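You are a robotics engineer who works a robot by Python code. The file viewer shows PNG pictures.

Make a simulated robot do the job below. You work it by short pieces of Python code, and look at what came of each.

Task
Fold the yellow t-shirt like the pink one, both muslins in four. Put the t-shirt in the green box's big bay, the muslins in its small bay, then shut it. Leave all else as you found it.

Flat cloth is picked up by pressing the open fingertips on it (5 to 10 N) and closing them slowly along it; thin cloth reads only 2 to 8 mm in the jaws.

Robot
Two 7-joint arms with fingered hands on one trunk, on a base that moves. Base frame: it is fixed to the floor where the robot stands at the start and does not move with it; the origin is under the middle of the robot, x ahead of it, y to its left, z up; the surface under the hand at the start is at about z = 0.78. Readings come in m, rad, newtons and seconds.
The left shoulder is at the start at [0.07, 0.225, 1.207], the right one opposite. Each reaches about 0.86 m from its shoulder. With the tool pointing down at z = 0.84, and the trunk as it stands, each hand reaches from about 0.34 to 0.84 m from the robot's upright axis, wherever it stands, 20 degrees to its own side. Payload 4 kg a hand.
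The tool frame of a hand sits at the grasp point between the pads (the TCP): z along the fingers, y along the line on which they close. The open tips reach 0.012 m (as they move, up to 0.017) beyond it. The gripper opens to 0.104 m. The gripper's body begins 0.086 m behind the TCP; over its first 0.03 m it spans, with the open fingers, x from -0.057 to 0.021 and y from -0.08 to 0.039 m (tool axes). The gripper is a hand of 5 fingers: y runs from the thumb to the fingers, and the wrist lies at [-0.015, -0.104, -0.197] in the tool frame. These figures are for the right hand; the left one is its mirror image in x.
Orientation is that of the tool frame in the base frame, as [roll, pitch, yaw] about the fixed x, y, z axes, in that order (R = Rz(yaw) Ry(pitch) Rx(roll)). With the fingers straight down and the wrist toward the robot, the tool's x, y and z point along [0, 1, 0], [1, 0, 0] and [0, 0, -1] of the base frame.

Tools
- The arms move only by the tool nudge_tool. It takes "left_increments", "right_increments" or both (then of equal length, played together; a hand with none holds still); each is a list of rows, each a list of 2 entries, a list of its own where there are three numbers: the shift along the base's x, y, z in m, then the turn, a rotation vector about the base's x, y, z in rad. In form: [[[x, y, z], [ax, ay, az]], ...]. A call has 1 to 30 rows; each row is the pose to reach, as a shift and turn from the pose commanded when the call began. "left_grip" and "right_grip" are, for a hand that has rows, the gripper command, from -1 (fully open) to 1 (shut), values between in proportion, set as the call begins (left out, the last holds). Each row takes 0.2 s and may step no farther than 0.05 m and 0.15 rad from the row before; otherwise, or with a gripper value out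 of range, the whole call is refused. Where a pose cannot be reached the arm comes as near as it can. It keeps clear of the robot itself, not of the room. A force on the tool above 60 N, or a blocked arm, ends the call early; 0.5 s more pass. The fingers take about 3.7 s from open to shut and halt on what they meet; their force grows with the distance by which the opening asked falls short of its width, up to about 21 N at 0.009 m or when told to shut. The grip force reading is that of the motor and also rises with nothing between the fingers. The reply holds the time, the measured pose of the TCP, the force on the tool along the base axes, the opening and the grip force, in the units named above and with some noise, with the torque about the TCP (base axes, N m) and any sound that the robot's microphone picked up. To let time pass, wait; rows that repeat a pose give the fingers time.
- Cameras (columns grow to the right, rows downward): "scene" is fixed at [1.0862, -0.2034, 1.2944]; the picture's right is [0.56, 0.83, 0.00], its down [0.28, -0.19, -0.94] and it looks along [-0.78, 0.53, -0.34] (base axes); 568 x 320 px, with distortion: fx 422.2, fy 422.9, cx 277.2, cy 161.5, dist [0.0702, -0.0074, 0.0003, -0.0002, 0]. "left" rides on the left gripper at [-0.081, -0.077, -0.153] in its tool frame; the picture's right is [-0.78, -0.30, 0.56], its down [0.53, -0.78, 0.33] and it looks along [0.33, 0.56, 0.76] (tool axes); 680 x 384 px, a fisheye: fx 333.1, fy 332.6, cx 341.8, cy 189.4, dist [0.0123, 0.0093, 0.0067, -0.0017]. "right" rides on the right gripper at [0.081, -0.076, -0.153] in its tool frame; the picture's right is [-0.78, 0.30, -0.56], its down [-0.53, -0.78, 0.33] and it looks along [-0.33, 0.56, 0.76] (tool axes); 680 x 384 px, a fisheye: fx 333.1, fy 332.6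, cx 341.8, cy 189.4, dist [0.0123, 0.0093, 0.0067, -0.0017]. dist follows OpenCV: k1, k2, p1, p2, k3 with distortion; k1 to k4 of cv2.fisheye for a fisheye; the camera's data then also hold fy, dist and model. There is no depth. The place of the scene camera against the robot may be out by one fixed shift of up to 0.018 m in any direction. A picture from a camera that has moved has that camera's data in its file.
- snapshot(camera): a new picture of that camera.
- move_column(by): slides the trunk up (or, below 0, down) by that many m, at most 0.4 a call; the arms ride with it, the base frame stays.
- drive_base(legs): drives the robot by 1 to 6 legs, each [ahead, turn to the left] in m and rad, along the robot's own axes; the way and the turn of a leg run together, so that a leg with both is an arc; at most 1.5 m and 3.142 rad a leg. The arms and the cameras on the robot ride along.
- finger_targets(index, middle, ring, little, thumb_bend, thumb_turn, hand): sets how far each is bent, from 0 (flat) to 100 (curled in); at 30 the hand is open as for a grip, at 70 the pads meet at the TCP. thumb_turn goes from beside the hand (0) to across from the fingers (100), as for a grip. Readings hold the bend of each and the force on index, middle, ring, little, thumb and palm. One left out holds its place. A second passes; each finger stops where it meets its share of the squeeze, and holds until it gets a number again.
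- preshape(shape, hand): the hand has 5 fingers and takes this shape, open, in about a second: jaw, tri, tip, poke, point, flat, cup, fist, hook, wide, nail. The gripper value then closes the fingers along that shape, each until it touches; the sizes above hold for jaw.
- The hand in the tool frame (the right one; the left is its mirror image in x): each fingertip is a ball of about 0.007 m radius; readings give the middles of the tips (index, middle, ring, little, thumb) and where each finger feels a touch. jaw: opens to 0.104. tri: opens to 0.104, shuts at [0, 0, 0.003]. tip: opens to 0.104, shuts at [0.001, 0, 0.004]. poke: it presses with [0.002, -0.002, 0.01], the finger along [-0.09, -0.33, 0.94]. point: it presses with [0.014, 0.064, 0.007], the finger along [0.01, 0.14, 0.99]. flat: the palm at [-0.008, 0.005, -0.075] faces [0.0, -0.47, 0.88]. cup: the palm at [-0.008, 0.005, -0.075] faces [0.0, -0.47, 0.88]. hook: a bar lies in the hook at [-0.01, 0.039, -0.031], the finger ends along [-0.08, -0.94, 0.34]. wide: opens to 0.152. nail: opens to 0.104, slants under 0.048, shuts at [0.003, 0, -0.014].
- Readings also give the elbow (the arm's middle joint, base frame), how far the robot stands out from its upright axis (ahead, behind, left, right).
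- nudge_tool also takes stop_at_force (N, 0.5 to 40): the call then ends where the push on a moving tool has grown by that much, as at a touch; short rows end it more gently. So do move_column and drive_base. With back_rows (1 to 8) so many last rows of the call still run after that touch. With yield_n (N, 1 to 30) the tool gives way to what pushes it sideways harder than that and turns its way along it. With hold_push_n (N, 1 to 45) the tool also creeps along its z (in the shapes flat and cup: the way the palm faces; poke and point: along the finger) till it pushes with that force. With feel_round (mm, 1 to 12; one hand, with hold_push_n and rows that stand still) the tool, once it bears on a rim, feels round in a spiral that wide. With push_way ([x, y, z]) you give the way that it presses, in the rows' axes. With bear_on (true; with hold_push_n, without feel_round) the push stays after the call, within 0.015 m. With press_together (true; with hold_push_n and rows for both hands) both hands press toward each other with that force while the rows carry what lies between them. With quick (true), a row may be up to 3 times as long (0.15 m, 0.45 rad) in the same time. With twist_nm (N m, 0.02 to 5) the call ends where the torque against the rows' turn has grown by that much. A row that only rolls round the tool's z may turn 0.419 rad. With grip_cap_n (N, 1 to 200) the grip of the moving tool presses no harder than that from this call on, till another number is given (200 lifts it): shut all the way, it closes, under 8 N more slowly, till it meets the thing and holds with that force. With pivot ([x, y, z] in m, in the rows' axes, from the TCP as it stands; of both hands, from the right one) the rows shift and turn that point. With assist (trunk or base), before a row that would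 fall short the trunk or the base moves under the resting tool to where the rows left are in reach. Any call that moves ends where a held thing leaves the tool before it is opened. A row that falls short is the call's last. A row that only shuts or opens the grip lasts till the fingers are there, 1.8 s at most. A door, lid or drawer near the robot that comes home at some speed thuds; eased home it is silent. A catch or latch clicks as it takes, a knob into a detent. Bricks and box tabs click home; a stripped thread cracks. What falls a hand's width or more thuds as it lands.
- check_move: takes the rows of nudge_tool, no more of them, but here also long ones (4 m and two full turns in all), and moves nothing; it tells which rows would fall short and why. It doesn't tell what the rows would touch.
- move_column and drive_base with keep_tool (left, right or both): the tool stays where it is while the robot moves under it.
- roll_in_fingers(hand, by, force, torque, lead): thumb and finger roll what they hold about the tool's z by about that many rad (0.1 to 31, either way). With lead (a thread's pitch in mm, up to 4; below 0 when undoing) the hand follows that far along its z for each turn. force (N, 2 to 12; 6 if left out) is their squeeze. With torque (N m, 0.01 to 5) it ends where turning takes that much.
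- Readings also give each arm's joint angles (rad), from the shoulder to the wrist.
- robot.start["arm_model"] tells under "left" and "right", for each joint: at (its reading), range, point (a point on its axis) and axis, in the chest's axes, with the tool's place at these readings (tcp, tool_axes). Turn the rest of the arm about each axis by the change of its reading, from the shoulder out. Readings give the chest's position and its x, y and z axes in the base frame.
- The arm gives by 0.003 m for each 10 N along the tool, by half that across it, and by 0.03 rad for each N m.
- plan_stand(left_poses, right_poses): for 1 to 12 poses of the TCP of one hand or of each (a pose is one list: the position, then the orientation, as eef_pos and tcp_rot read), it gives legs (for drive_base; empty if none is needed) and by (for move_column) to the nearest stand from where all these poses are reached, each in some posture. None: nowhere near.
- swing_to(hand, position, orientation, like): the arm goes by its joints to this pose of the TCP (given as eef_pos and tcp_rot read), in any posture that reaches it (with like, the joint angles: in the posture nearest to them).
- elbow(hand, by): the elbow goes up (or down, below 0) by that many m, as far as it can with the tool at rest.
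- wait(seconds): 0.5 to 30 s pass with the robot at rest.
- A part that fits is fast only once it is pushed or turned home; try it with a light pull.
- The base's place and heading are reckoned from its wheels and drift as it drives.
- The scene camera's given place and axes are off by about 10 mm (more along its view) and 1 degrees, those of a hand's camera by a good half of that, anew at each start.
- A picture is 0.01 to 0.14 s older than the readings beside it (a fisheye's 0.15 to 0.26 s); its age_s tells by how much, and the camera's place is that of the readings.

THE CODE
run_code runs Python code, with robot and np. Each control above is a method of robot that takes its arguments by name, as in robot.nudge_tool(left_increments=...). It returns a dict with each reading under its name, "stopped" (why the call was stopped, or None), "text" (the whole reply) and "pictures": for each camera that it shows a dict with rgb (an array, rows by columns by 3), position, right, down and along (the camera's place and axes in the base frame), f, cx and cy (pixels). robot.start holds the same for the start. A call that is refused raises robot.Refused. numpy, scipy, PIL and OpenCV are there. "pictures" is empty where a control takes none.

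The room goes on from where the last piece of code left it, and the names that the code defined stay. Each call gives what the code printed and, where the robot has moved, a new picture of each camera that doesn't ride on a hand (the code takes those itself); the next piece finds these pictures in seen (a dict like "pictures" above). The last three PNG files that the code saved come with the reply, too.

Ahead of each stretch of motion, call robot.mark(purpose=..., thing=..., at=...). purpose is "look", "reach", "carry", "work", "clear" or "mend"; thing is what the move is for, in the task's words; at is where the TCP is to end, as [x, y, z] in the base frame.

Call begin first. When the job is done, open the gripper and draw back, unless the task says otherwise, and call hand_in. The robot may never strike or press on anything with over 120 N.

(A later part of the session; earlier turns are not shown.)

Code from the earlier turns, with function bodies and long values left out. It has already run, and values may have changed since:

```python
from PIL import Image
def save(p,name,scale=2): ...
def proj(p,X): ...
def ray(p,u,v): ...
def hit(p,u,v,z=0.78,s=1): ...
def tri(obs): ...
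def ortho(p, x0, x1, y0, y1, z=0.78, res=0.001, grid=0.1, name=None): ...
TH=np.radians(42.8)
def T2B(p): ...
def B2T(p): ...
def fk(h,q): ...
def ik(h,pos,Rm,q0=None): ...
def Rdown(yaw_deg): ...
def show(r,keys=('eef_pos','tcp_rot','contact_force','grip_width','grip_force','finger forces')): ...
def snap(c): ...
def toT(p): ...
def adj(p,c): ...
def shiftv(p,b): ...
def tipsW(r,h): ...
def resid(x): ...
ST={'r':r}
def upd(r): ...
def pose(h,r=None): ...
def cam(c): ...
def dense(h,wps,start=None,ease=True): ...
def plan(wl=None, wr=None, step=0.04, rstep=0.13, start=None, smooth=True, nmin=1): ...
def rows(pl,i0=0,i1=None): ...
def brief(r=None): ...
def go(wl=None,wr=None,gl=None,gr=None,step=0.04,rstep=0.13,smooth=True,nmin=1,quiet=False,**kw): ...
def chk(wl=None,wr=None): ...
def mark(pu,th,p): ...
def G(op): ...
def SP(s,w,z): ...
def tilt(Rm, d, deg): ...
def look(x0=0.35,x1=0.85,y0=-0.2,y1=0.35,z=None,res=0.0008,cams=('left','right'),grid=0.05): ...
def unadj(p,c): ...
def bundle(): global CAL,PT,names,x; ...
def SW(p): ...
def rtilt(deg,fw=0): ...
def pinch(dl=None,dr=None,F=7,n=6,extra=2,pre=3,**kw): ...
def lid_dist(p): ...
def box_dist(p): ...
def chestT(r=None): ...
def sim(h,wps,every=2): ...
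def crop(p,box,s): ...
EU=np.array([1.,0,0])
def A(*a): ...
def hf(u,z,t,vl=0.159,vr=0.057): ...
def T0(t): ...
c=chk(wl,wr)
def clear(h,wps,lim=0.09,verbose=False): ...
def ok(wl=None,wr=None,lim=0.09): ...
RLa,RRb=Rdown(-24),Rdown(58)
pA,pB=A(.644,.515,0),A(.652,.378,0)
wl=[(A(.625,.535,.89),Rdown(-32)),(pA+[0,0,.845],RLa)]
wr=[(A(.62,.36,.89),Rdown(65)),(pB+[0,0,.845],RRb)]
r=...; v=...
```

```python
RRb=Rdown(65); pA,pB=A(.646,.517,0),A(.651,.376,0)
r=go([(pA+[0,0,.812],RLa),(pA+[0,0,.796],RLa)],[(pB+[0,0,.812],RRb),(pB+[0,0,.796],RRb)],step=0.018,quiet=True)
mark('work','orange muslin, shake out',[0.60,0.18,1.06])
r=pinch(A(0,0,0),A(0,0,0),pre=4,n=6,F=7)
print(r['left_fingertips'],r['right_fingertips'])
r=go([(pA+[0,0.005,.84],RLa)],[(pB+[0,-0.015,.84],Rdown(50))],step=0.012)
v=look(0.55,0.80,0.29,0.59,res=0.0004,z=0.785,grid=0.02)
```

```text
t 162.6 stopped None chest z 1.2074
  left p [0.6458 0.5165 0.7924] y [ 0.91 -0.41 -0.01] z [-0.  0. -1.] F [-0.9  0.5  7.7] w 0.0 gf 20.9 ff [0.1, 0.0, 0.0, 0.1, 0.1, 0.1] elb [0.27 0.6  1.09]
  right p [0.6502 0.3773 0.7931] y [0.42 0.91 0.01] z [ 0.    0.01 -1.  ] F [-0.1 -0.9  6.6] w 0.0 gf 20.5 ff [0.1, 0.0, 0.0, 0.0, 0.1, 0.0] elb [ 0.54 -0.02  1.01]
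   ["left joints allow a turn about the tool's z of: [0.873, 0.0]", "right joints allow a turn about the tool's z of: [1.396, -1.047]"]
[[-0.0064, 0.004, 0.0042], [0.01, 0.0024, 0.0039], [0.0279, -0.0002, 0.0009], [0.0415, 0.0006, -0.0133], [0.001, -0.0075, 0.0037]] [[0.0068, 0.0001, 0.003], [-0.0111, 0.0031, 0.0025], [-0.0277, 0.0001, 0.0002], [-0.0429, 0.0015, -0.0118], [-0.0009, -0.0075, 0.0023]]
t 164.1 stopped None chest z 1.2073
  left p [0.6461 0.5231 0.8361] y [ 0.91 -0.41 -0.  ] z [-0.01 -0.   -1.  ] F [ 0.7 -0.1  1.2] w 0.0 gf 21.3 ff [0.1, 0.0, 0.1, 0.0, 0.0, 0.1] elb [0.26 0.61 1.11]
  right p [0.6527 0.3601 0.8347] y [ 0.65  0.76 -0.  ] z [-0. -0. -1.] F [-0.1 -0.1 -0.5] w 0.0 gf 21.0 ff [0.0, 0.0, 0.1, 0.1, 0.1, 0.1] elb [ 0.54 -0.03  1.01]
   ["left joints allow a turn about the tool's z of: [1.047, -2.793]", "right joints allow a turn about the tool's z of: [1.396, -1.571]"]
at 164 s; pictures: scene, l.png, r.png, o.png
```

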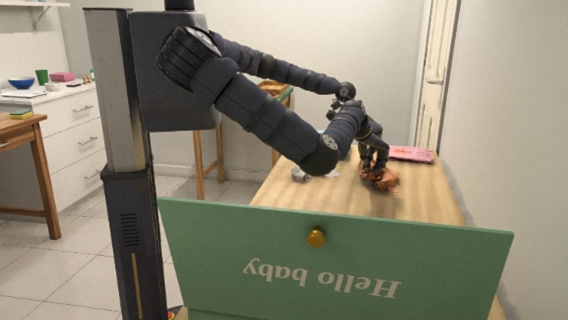

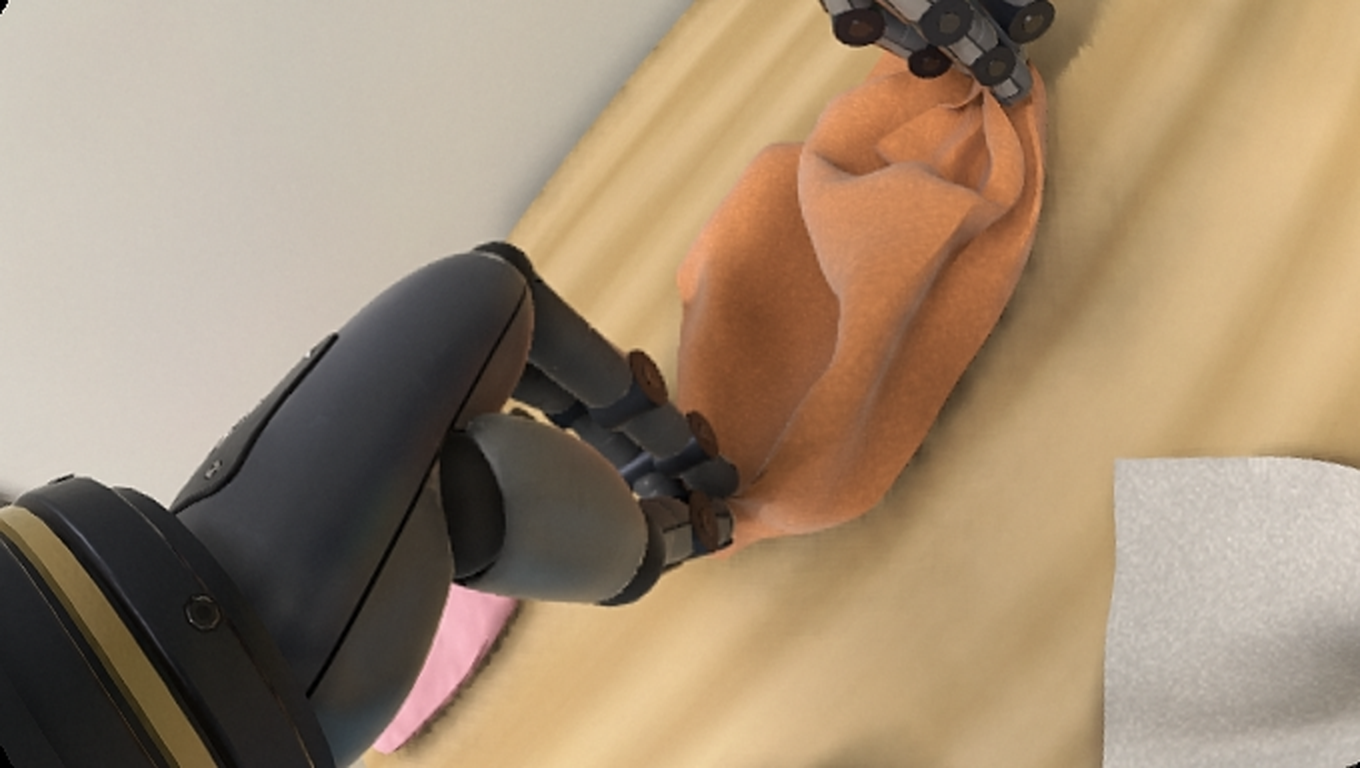

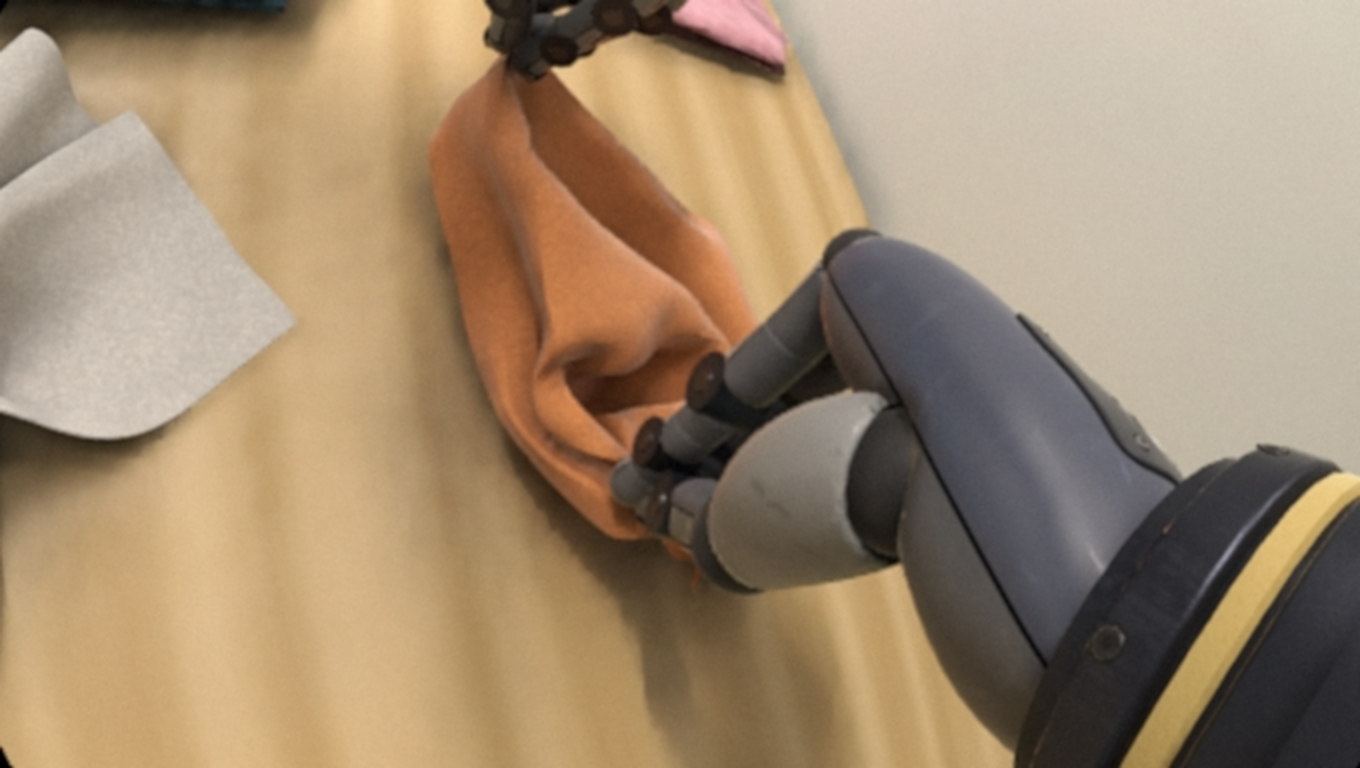

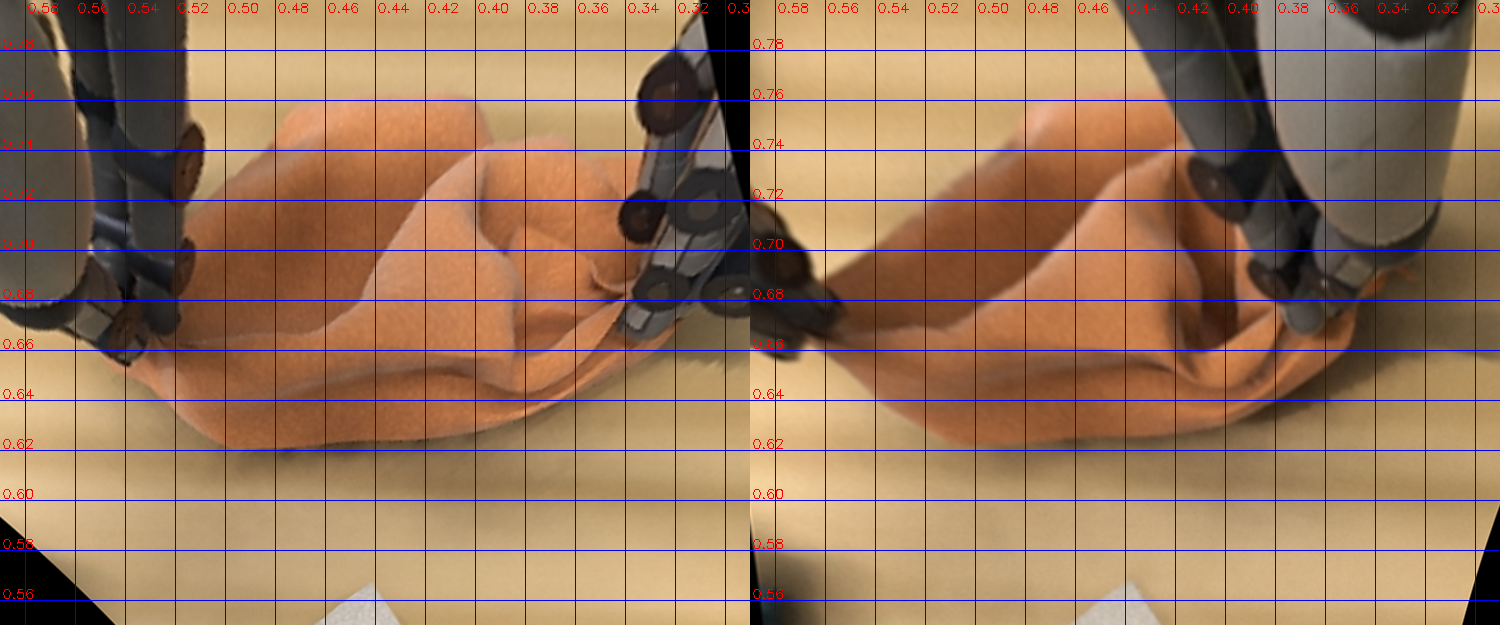

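```python
RL,RR=Rdown(-25),Rdown(28)
wl=[(A(.64,.50,.93),RL),(A(.63,.42,1.03),RL),(A(.62,.295,1.07),RL)]
wr=[(A(.645,.325,.93),Rdown(40)),(A(.63,.235,1.03),Rdown(32)),(A(.62,.105,1.07),RR)]
if ok(wl,wr):
    r=go(wl,wr,step=0.03)
    v=look()
    Image.fromarray(crop(seen['scene'],(270,60,450,230),5)).save('o.png')
```

```text
reach ok
clearance lid 0.242 box 0.195 elbow end [ 0.56 -0.2   1.08]
t 167.5 stopped None chest z 1.208
  left p [0.6197 0.2955 1.0699] y [ 0.91 -0.42  0.  ] z [ 0.  0. -1.] F [-2.3 -1.6  0.9] w 0.0 gf 21.2 ff [0.0, 0.1, 0.0, 0.1, 0.1, 0.0] elb [0.33 0.58 1.23]
  right p [0.6193 0.1063 1.0697] y [ 0.88  0.47 -0.  ] z [-0. -0. -1.] F [-0.3  0.3 -0.9] w 0.0 gf 20.9 ff [0.0, 0.0, 0.1, 0.0, 0.0, 0.0] elb [ 0.57 -0.23  1.12]
   ["left joints allow a turn about the tool's z of: [2.967, -2.967]", "right joints allow a turn about the tool's z of: [2.269, -4.014]"]
at 169 s; pictures: scene, l.png, r.png, o.png
```

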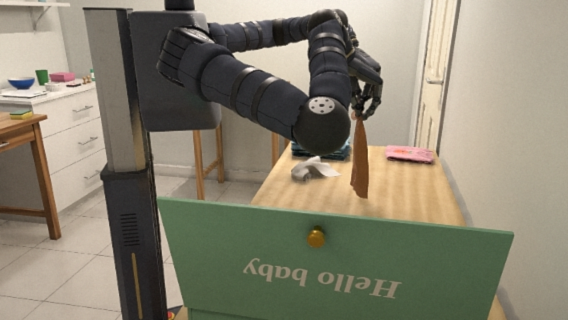

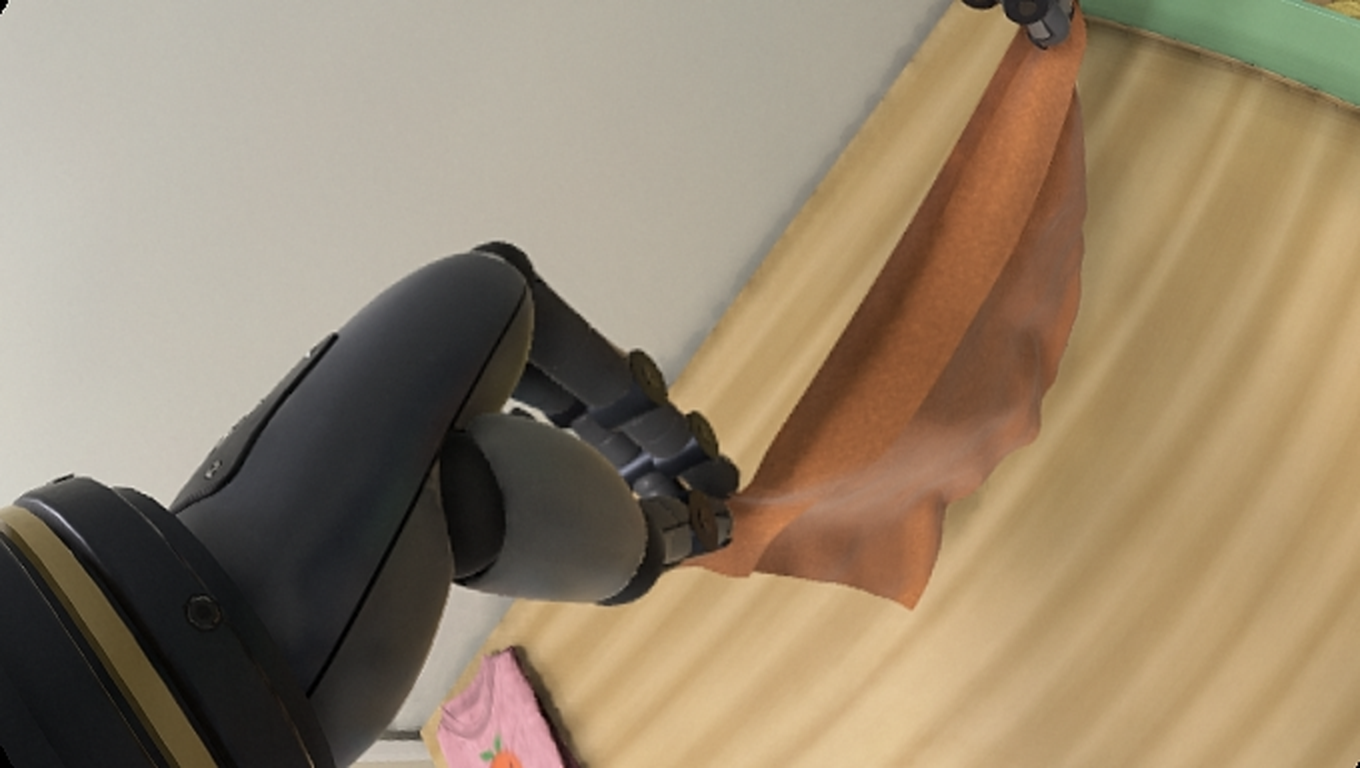

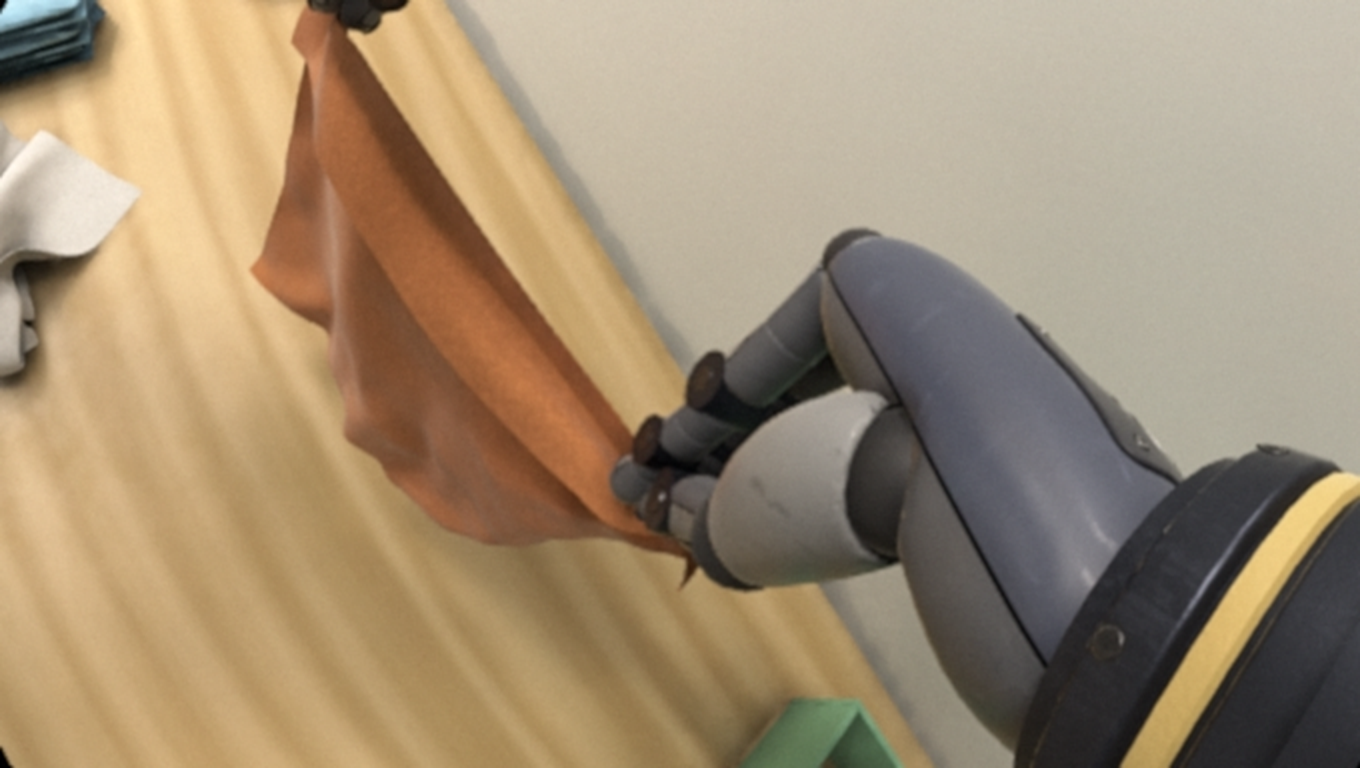

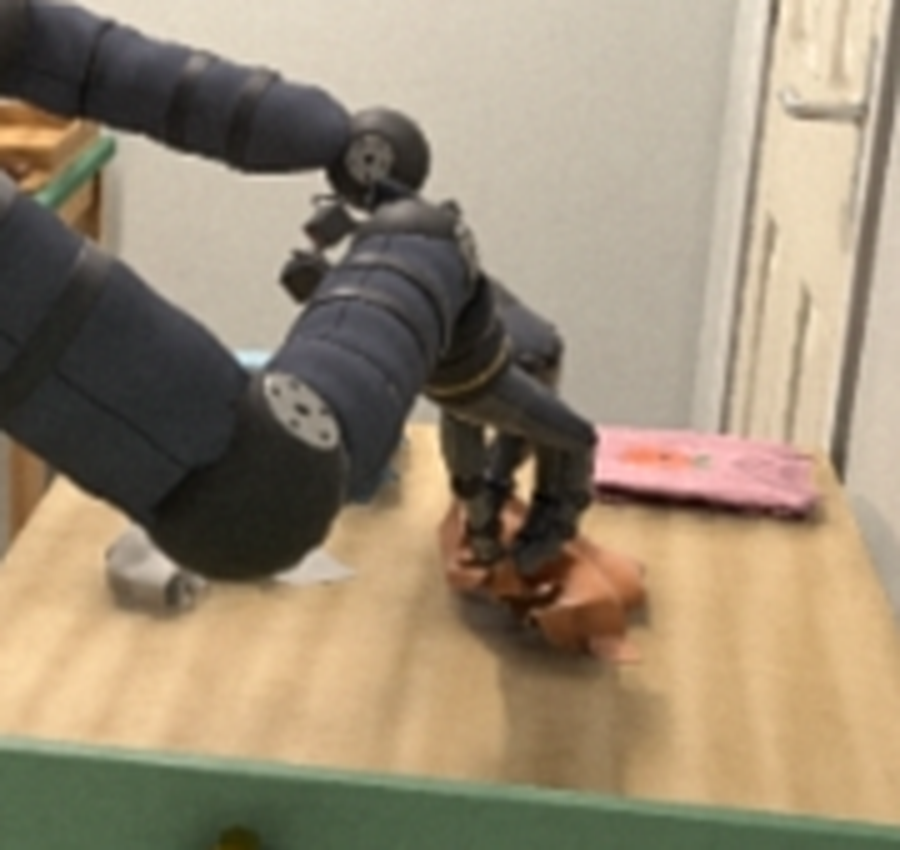

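```python
print('BL',tri([(v['left'],914,609,2),(v['right'],250,268,2)]))
print('mid',tri([(v['left'],1037,440,2),(v['right'],345,435,2)]))
print('tail A',tri([(v['left'],748,576,2),(v['right'],292,42,2)]))
Sn=toT(robot.snapshot(camera='scene')['pictures']['scene'])
Image.fromarray(crop(Sn,(300,80,420,215),7)).save('c.png')
def hitplane(p,u_,v_,n,d,s=2):
    w=ray(p,(u_+.5)/s-.5,(v_+.5)/s-.5); t=(d-p['position']@n)/(w@n); return p['position']+t*w
for px in [(490,545),(450,530),(385,470),(610,537),(682,588)]: print(px,hitplane(v['right'],*px,EU,0.625))
```

```text
BL (array([0.6005, 0.3097, 0.8592]), [0.0005911595880753439, 0.0005911595880750298])
mid (array([0.603 , 0.1966, 0.8574]), [0.0015136418192118013, 0.0015136418192119737])
tail A (array([0.6088, 0.3109, 1.0319]), [0.0003424116792583736, 0.0003424116792586392])
(490, 545) [0.625  0.1059 0.906 ]
(450, 530) [0.625  0.1216 0.8636]
(385, 470) [0.625  0.1726 0.8162]
(610, 537) [0.625  0.0933 1.0167]
(682, 588) [0.625  0.0685 1.0378]
at 169 s; pictures: c.png
```

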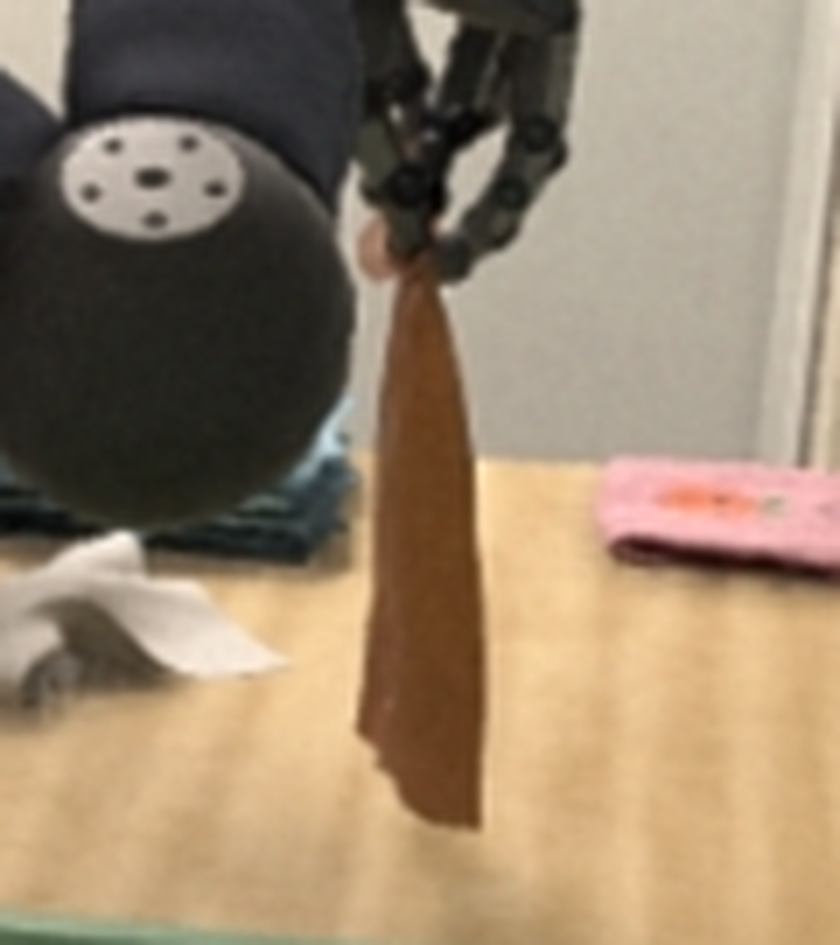

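```python
r=upd(robot.drive_base(legs=[[0,float(TH-1.134)]],keep_tool='both')); brief(); print(r['robot x, y, heading'])
VC=0.18; HS=0.096
def two(u,z,t=0,vc=None,hs=None):
    vc=VC if vc is None else vc; hs=HS if hs is None else hs
    return (A(u,vc+hs,z),tilt(RL,EU,t) if t else RL),(A(u,vc-hs,z),tilt(RR,EU,t) if t else RR)
def LR(W): return [w[0] for w in W],[w[1] for w in W]
W=[two(.53,1.035,-15),two(.515,1.008,-15),two(.55,.988,-10),two(.61,.96,0),two(.67,.92,5),two(.72,.875,10),two(.745,.85,10)]
print(ok(*LR(W)))
```

```text
t 173.3 stopped None chest z 1.2076
  left p [0.6192 0.2968 1.0703] y [ 0.91 -0.42  0.  ] z [ 0.  0. -1.] F [ 1.9 -1.2  1.7] w 0.0 gf 20.9 ff [0.0, 0.0, 0.1, 0.0, 0.1, 0.0] elb [0.36 0.61 1.22]
  right p [0.6194 0.1072 1.0693] y [ 0.88  0.47 -0.01] z [-0. -0. -1.] F [-0.6 -0.4  0.2] w 0.0 gf 21.0 ff [0.0, 0.0, 0.0, 0.0, 0.0, 0.1] elb [ 0.51 -0.23  1.12]
[0.0304, 0.1577, 0.747]
left hand would fall short: row 1, 2, 3 (row 1: joint 4 at its end (1 is at the shoulder); short by 0.032 m and 0.087 rad; another posture of the arm reaches the last pose; with assist the robot looks for a place from which the rows are in reach)
False
at 174 s; pictures: scene
```

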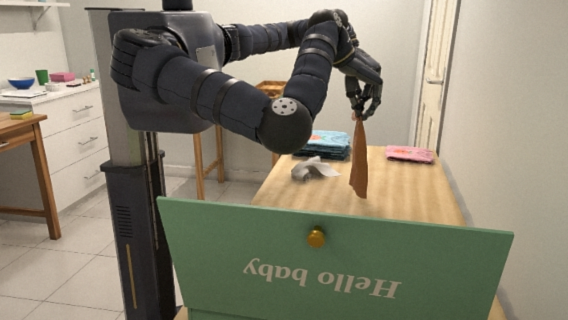

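```python
mark('work','orange muslin, fold in half',[0.63,0.18,0.80])
W=[two(.56,1.035),two(.545,1.010),two(.575,.99),two(.635,.962),two(.695,.92,3),two(.745,.875,6),two(.77,.85,6)]
if ok(*LR(W)):
    r=go(*LR(W),step=0.022)
    v=look(0.5,0.85,0.0,0.36,res=0.0005,z=0.782,grid=0.02)
```

```text
reach ok
clearance lid 0.178 box 0.191 elbow end [ 0.49 -0.2   1.05]
t 177.6 stopped None chest z 1.2075
  left p [0.7705 0.276  0.8491] y [ 0.9  -0.43 -0.09] z [-0.1  -0.   -0.99] F [-0.5 -3.6  1.6] w 0.0 gf 20.5 ff [0.0, 0.0, 0.0, 0.1, 0.1, 0.1] elb [0.46 0.51 1.13]
  right p [0.7694 0.085  0.8495] y [ 0.88  0.47 -0.09] z [-0.1  -0.   -0.99] F [-1.3  2.1  0.2] w 0.0 gf 21.0 ff [0.1, 0.0, 0.0, 0.1, 0.0, 0.0] elb [ 0.49 -0.2   1.05]
   ["left joints allow a turn about the tool's z of: [1.222, -2.269]", "right joints allow a turn about the tool's z of: [1.571, -1.047]"]
at 178 s; pictures: scene, l.png, r.png, o.png
```

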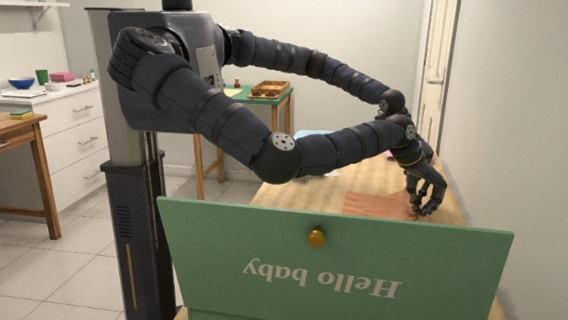

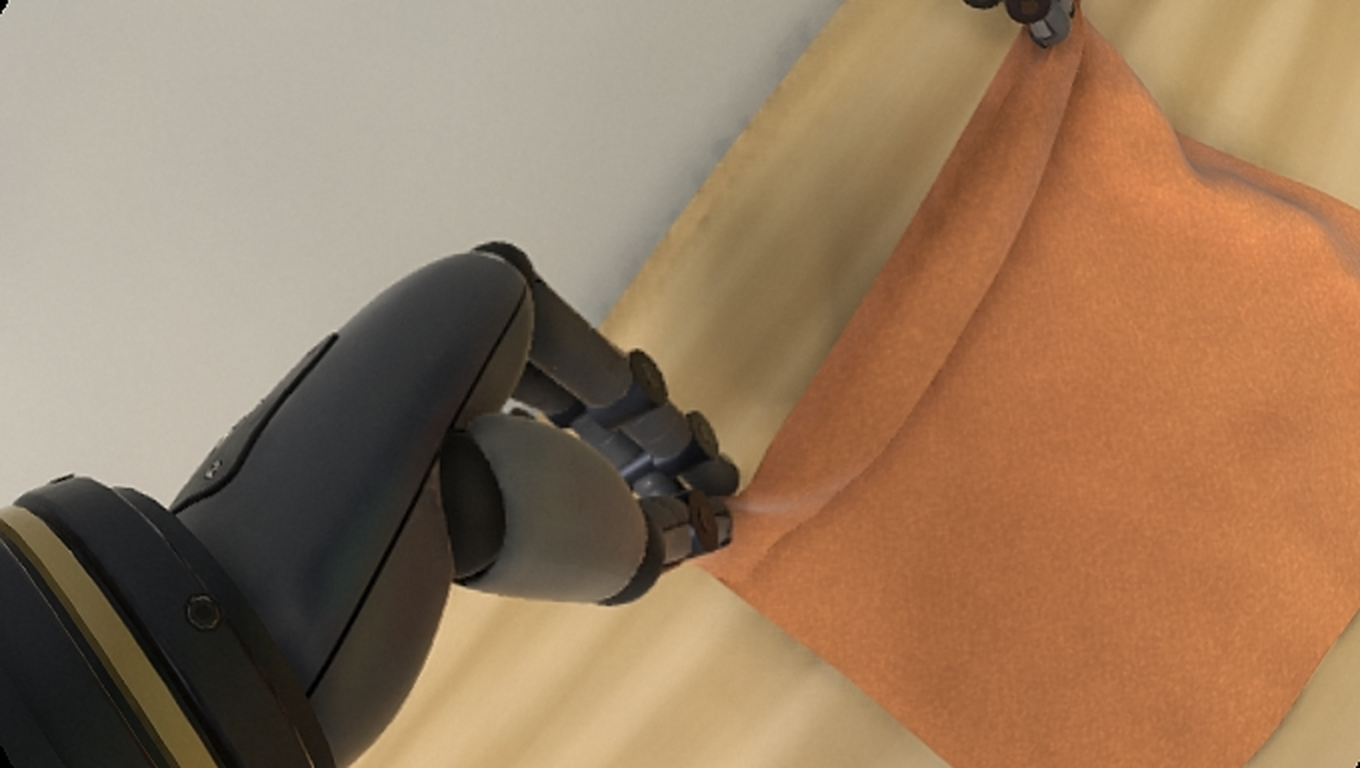

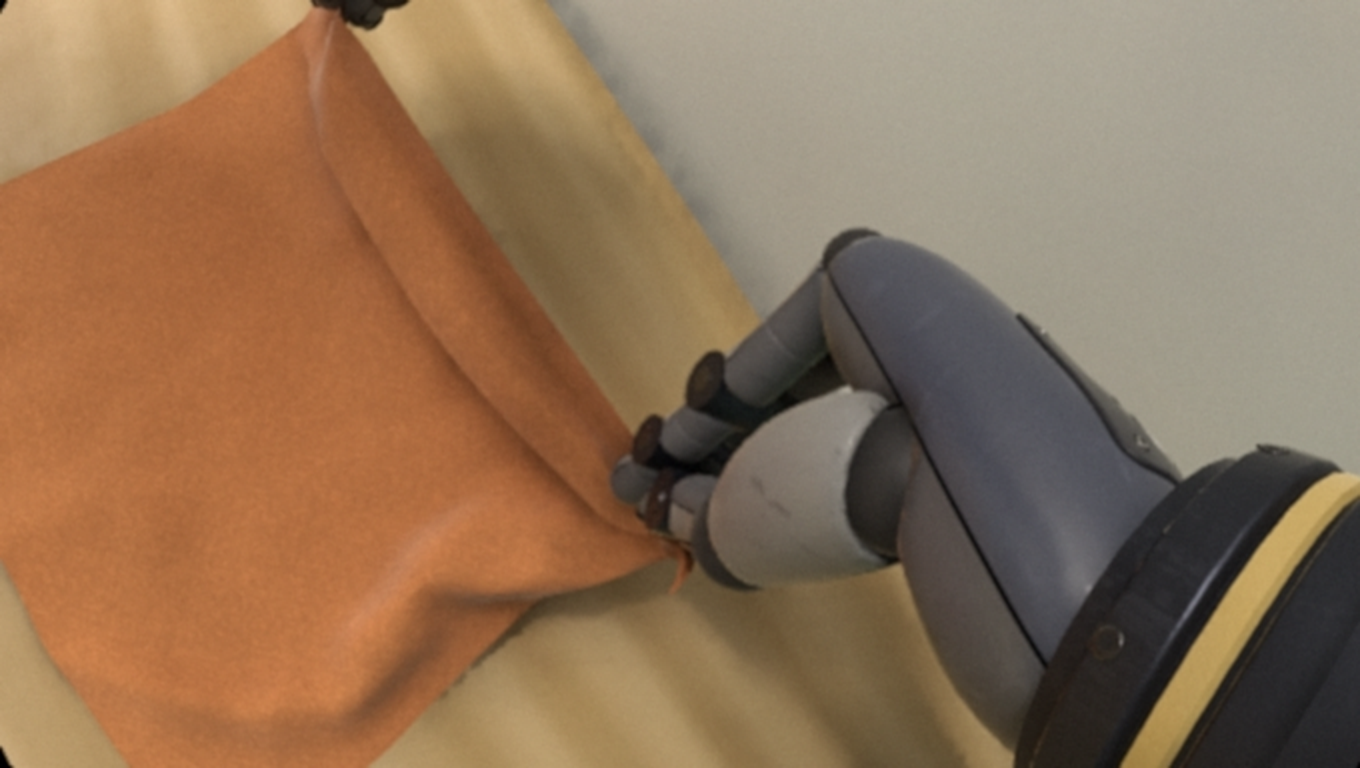

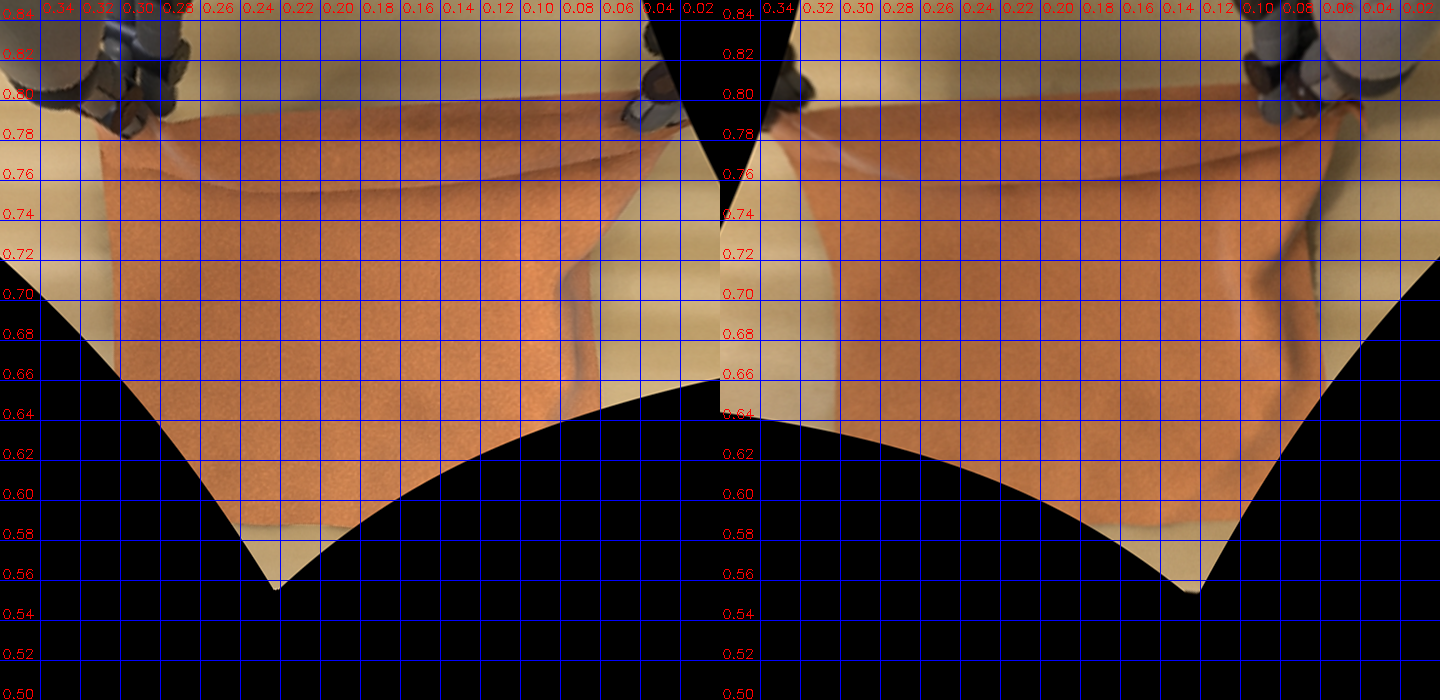

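```python
W=[two(.715,.868,3,.182,.096),two(.665,.85,0,.184,.096),two(.633,.818,0,.185,.095),two(.620,.801,0,.186,.095)]
if ok(*LR(W)):
    r=go(*LR(W),step=0.018)
    v=look(0.5,0.85,0.0,0.36,res=0.0005,z=0.784,grid=0.02)
```

```text
reach ok
clearance lid 0.159 box 0.129 elbow end [ 0.42 -0.26  0.99]
t 180.3 stopped None chest z 1.2076
  left p [0.6191 0.2809 0.802 ] y [ 0.91 -0.41 -0.01] z [-0.01  0.   -1.  ] F [-0.5 -4.1  3.3] w 0.0 gf 21.2 ff [0.1, 0.0, 0.0, 0.0, 0.0, 0.0] elb [0.38 0.58 1.11]
  right p [0.6204 0.0898 0.8019] y [ 0.89  0.46 -0.  ] z [-0.01  0.   -1.  ] F [-0.8  1.2  1.4] w 0.0 gf 20.6 ff [0.1, 0.1, 0.0, 0.0, 0.0, 0.0] elb [ 0.42 -0.26  1.  ]
   ["left joints allow a turn about the tool's z of: [0.349, -2.269]", "right joints allow a turn about the tool's z of: [1.396, -3.491]"]
at 180 s; pictures: scene, l.png, r.png, o.png
```

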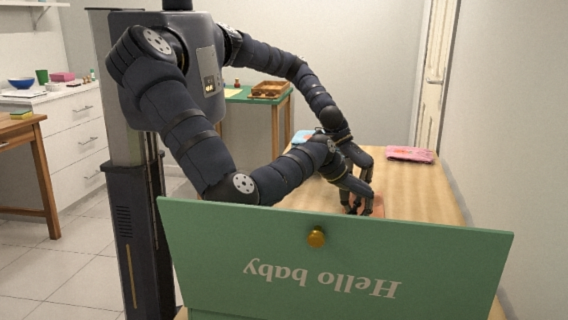

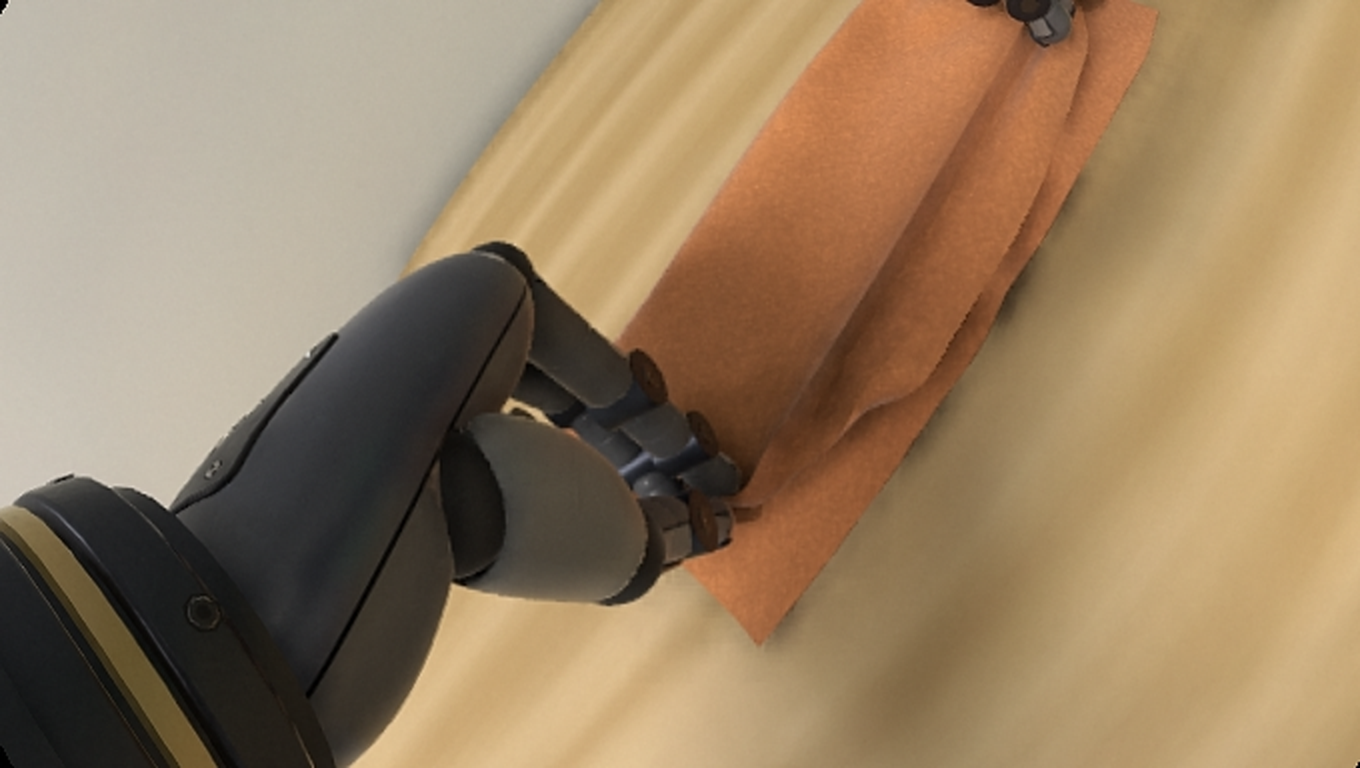

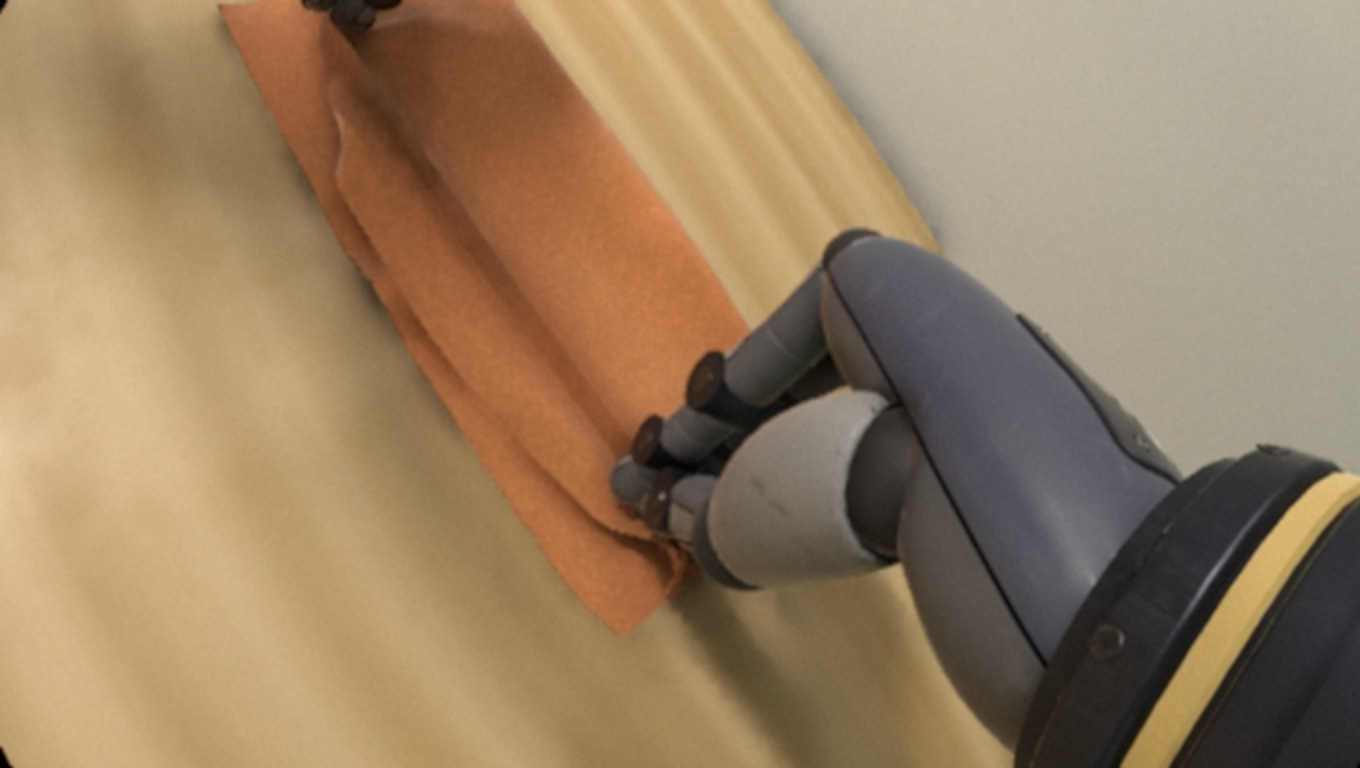

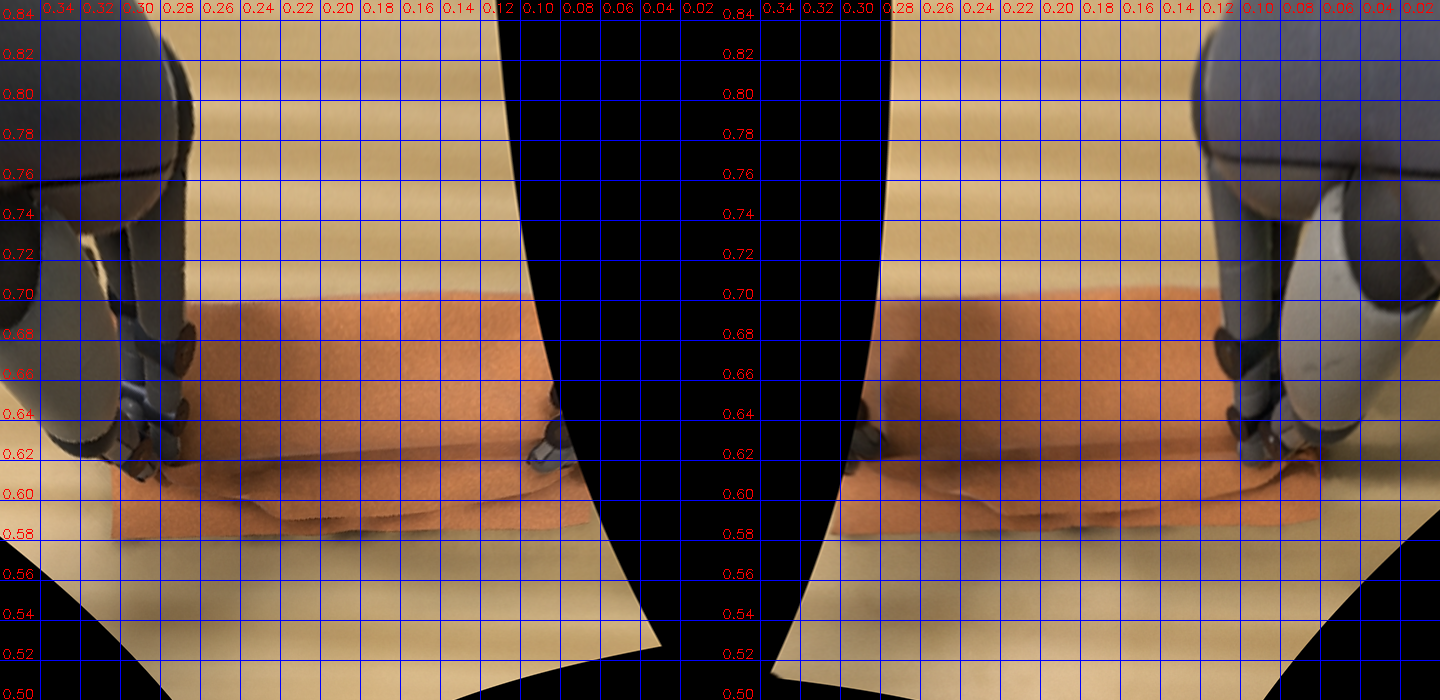

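```python
mark('clear','orange muslin',[0.62,0.18,0.90])
r=go(*LR([two(.613,.809,0,.186,.096)]),gl=G(0.036),gr=G(0.036),nmin=6,quiet=True)
wl=[(A(.612,.286,.84),RL),(A(.61,.34,.92),Rdown(-45))]; wr=[(A(.612,.09,.84),RR),(A(.63,.10,.90),Rdown(65))]
r=go(wl,wr,step=0.03)
v=look(0.5,0.85,0.0,0.36,res=0.0005,z=0.784,grid=0.02)
```

```text
t 184.0 stopped None chest z 1.2069
  left p [0.61   0.3397 0.9199] y [ 0.7  -0.71  0.01] z [ 0.01 -0.   -1.  ] F [ 0.6 -1.3 -0.4] w 0.0358 gf 0.0 ff [0.0, 0.1, 0.1, 0.0, 0.1, 0.0] elb [0.32 0.63 1.18]
  right p [0.6303 0.1001 0.9004] y [0.43 0.91 0.  ] z [ 0.  0. -1.] F [ 0.1 -1.5  0.5] w 0.0362 gf 0.1 ff [0.1, 0.0, 0.1, 0.1, 0.0, 0.1] elb [ 0.46 -0.28  1.07]
   ["left joints allow a turn about the tool's z of: [3.142, -2.618]", "right joints allow a turn about the tool's z of: [2.793, -2.967]"]
at 184 s; pictures: scene, l.png, r.png, o.png
```

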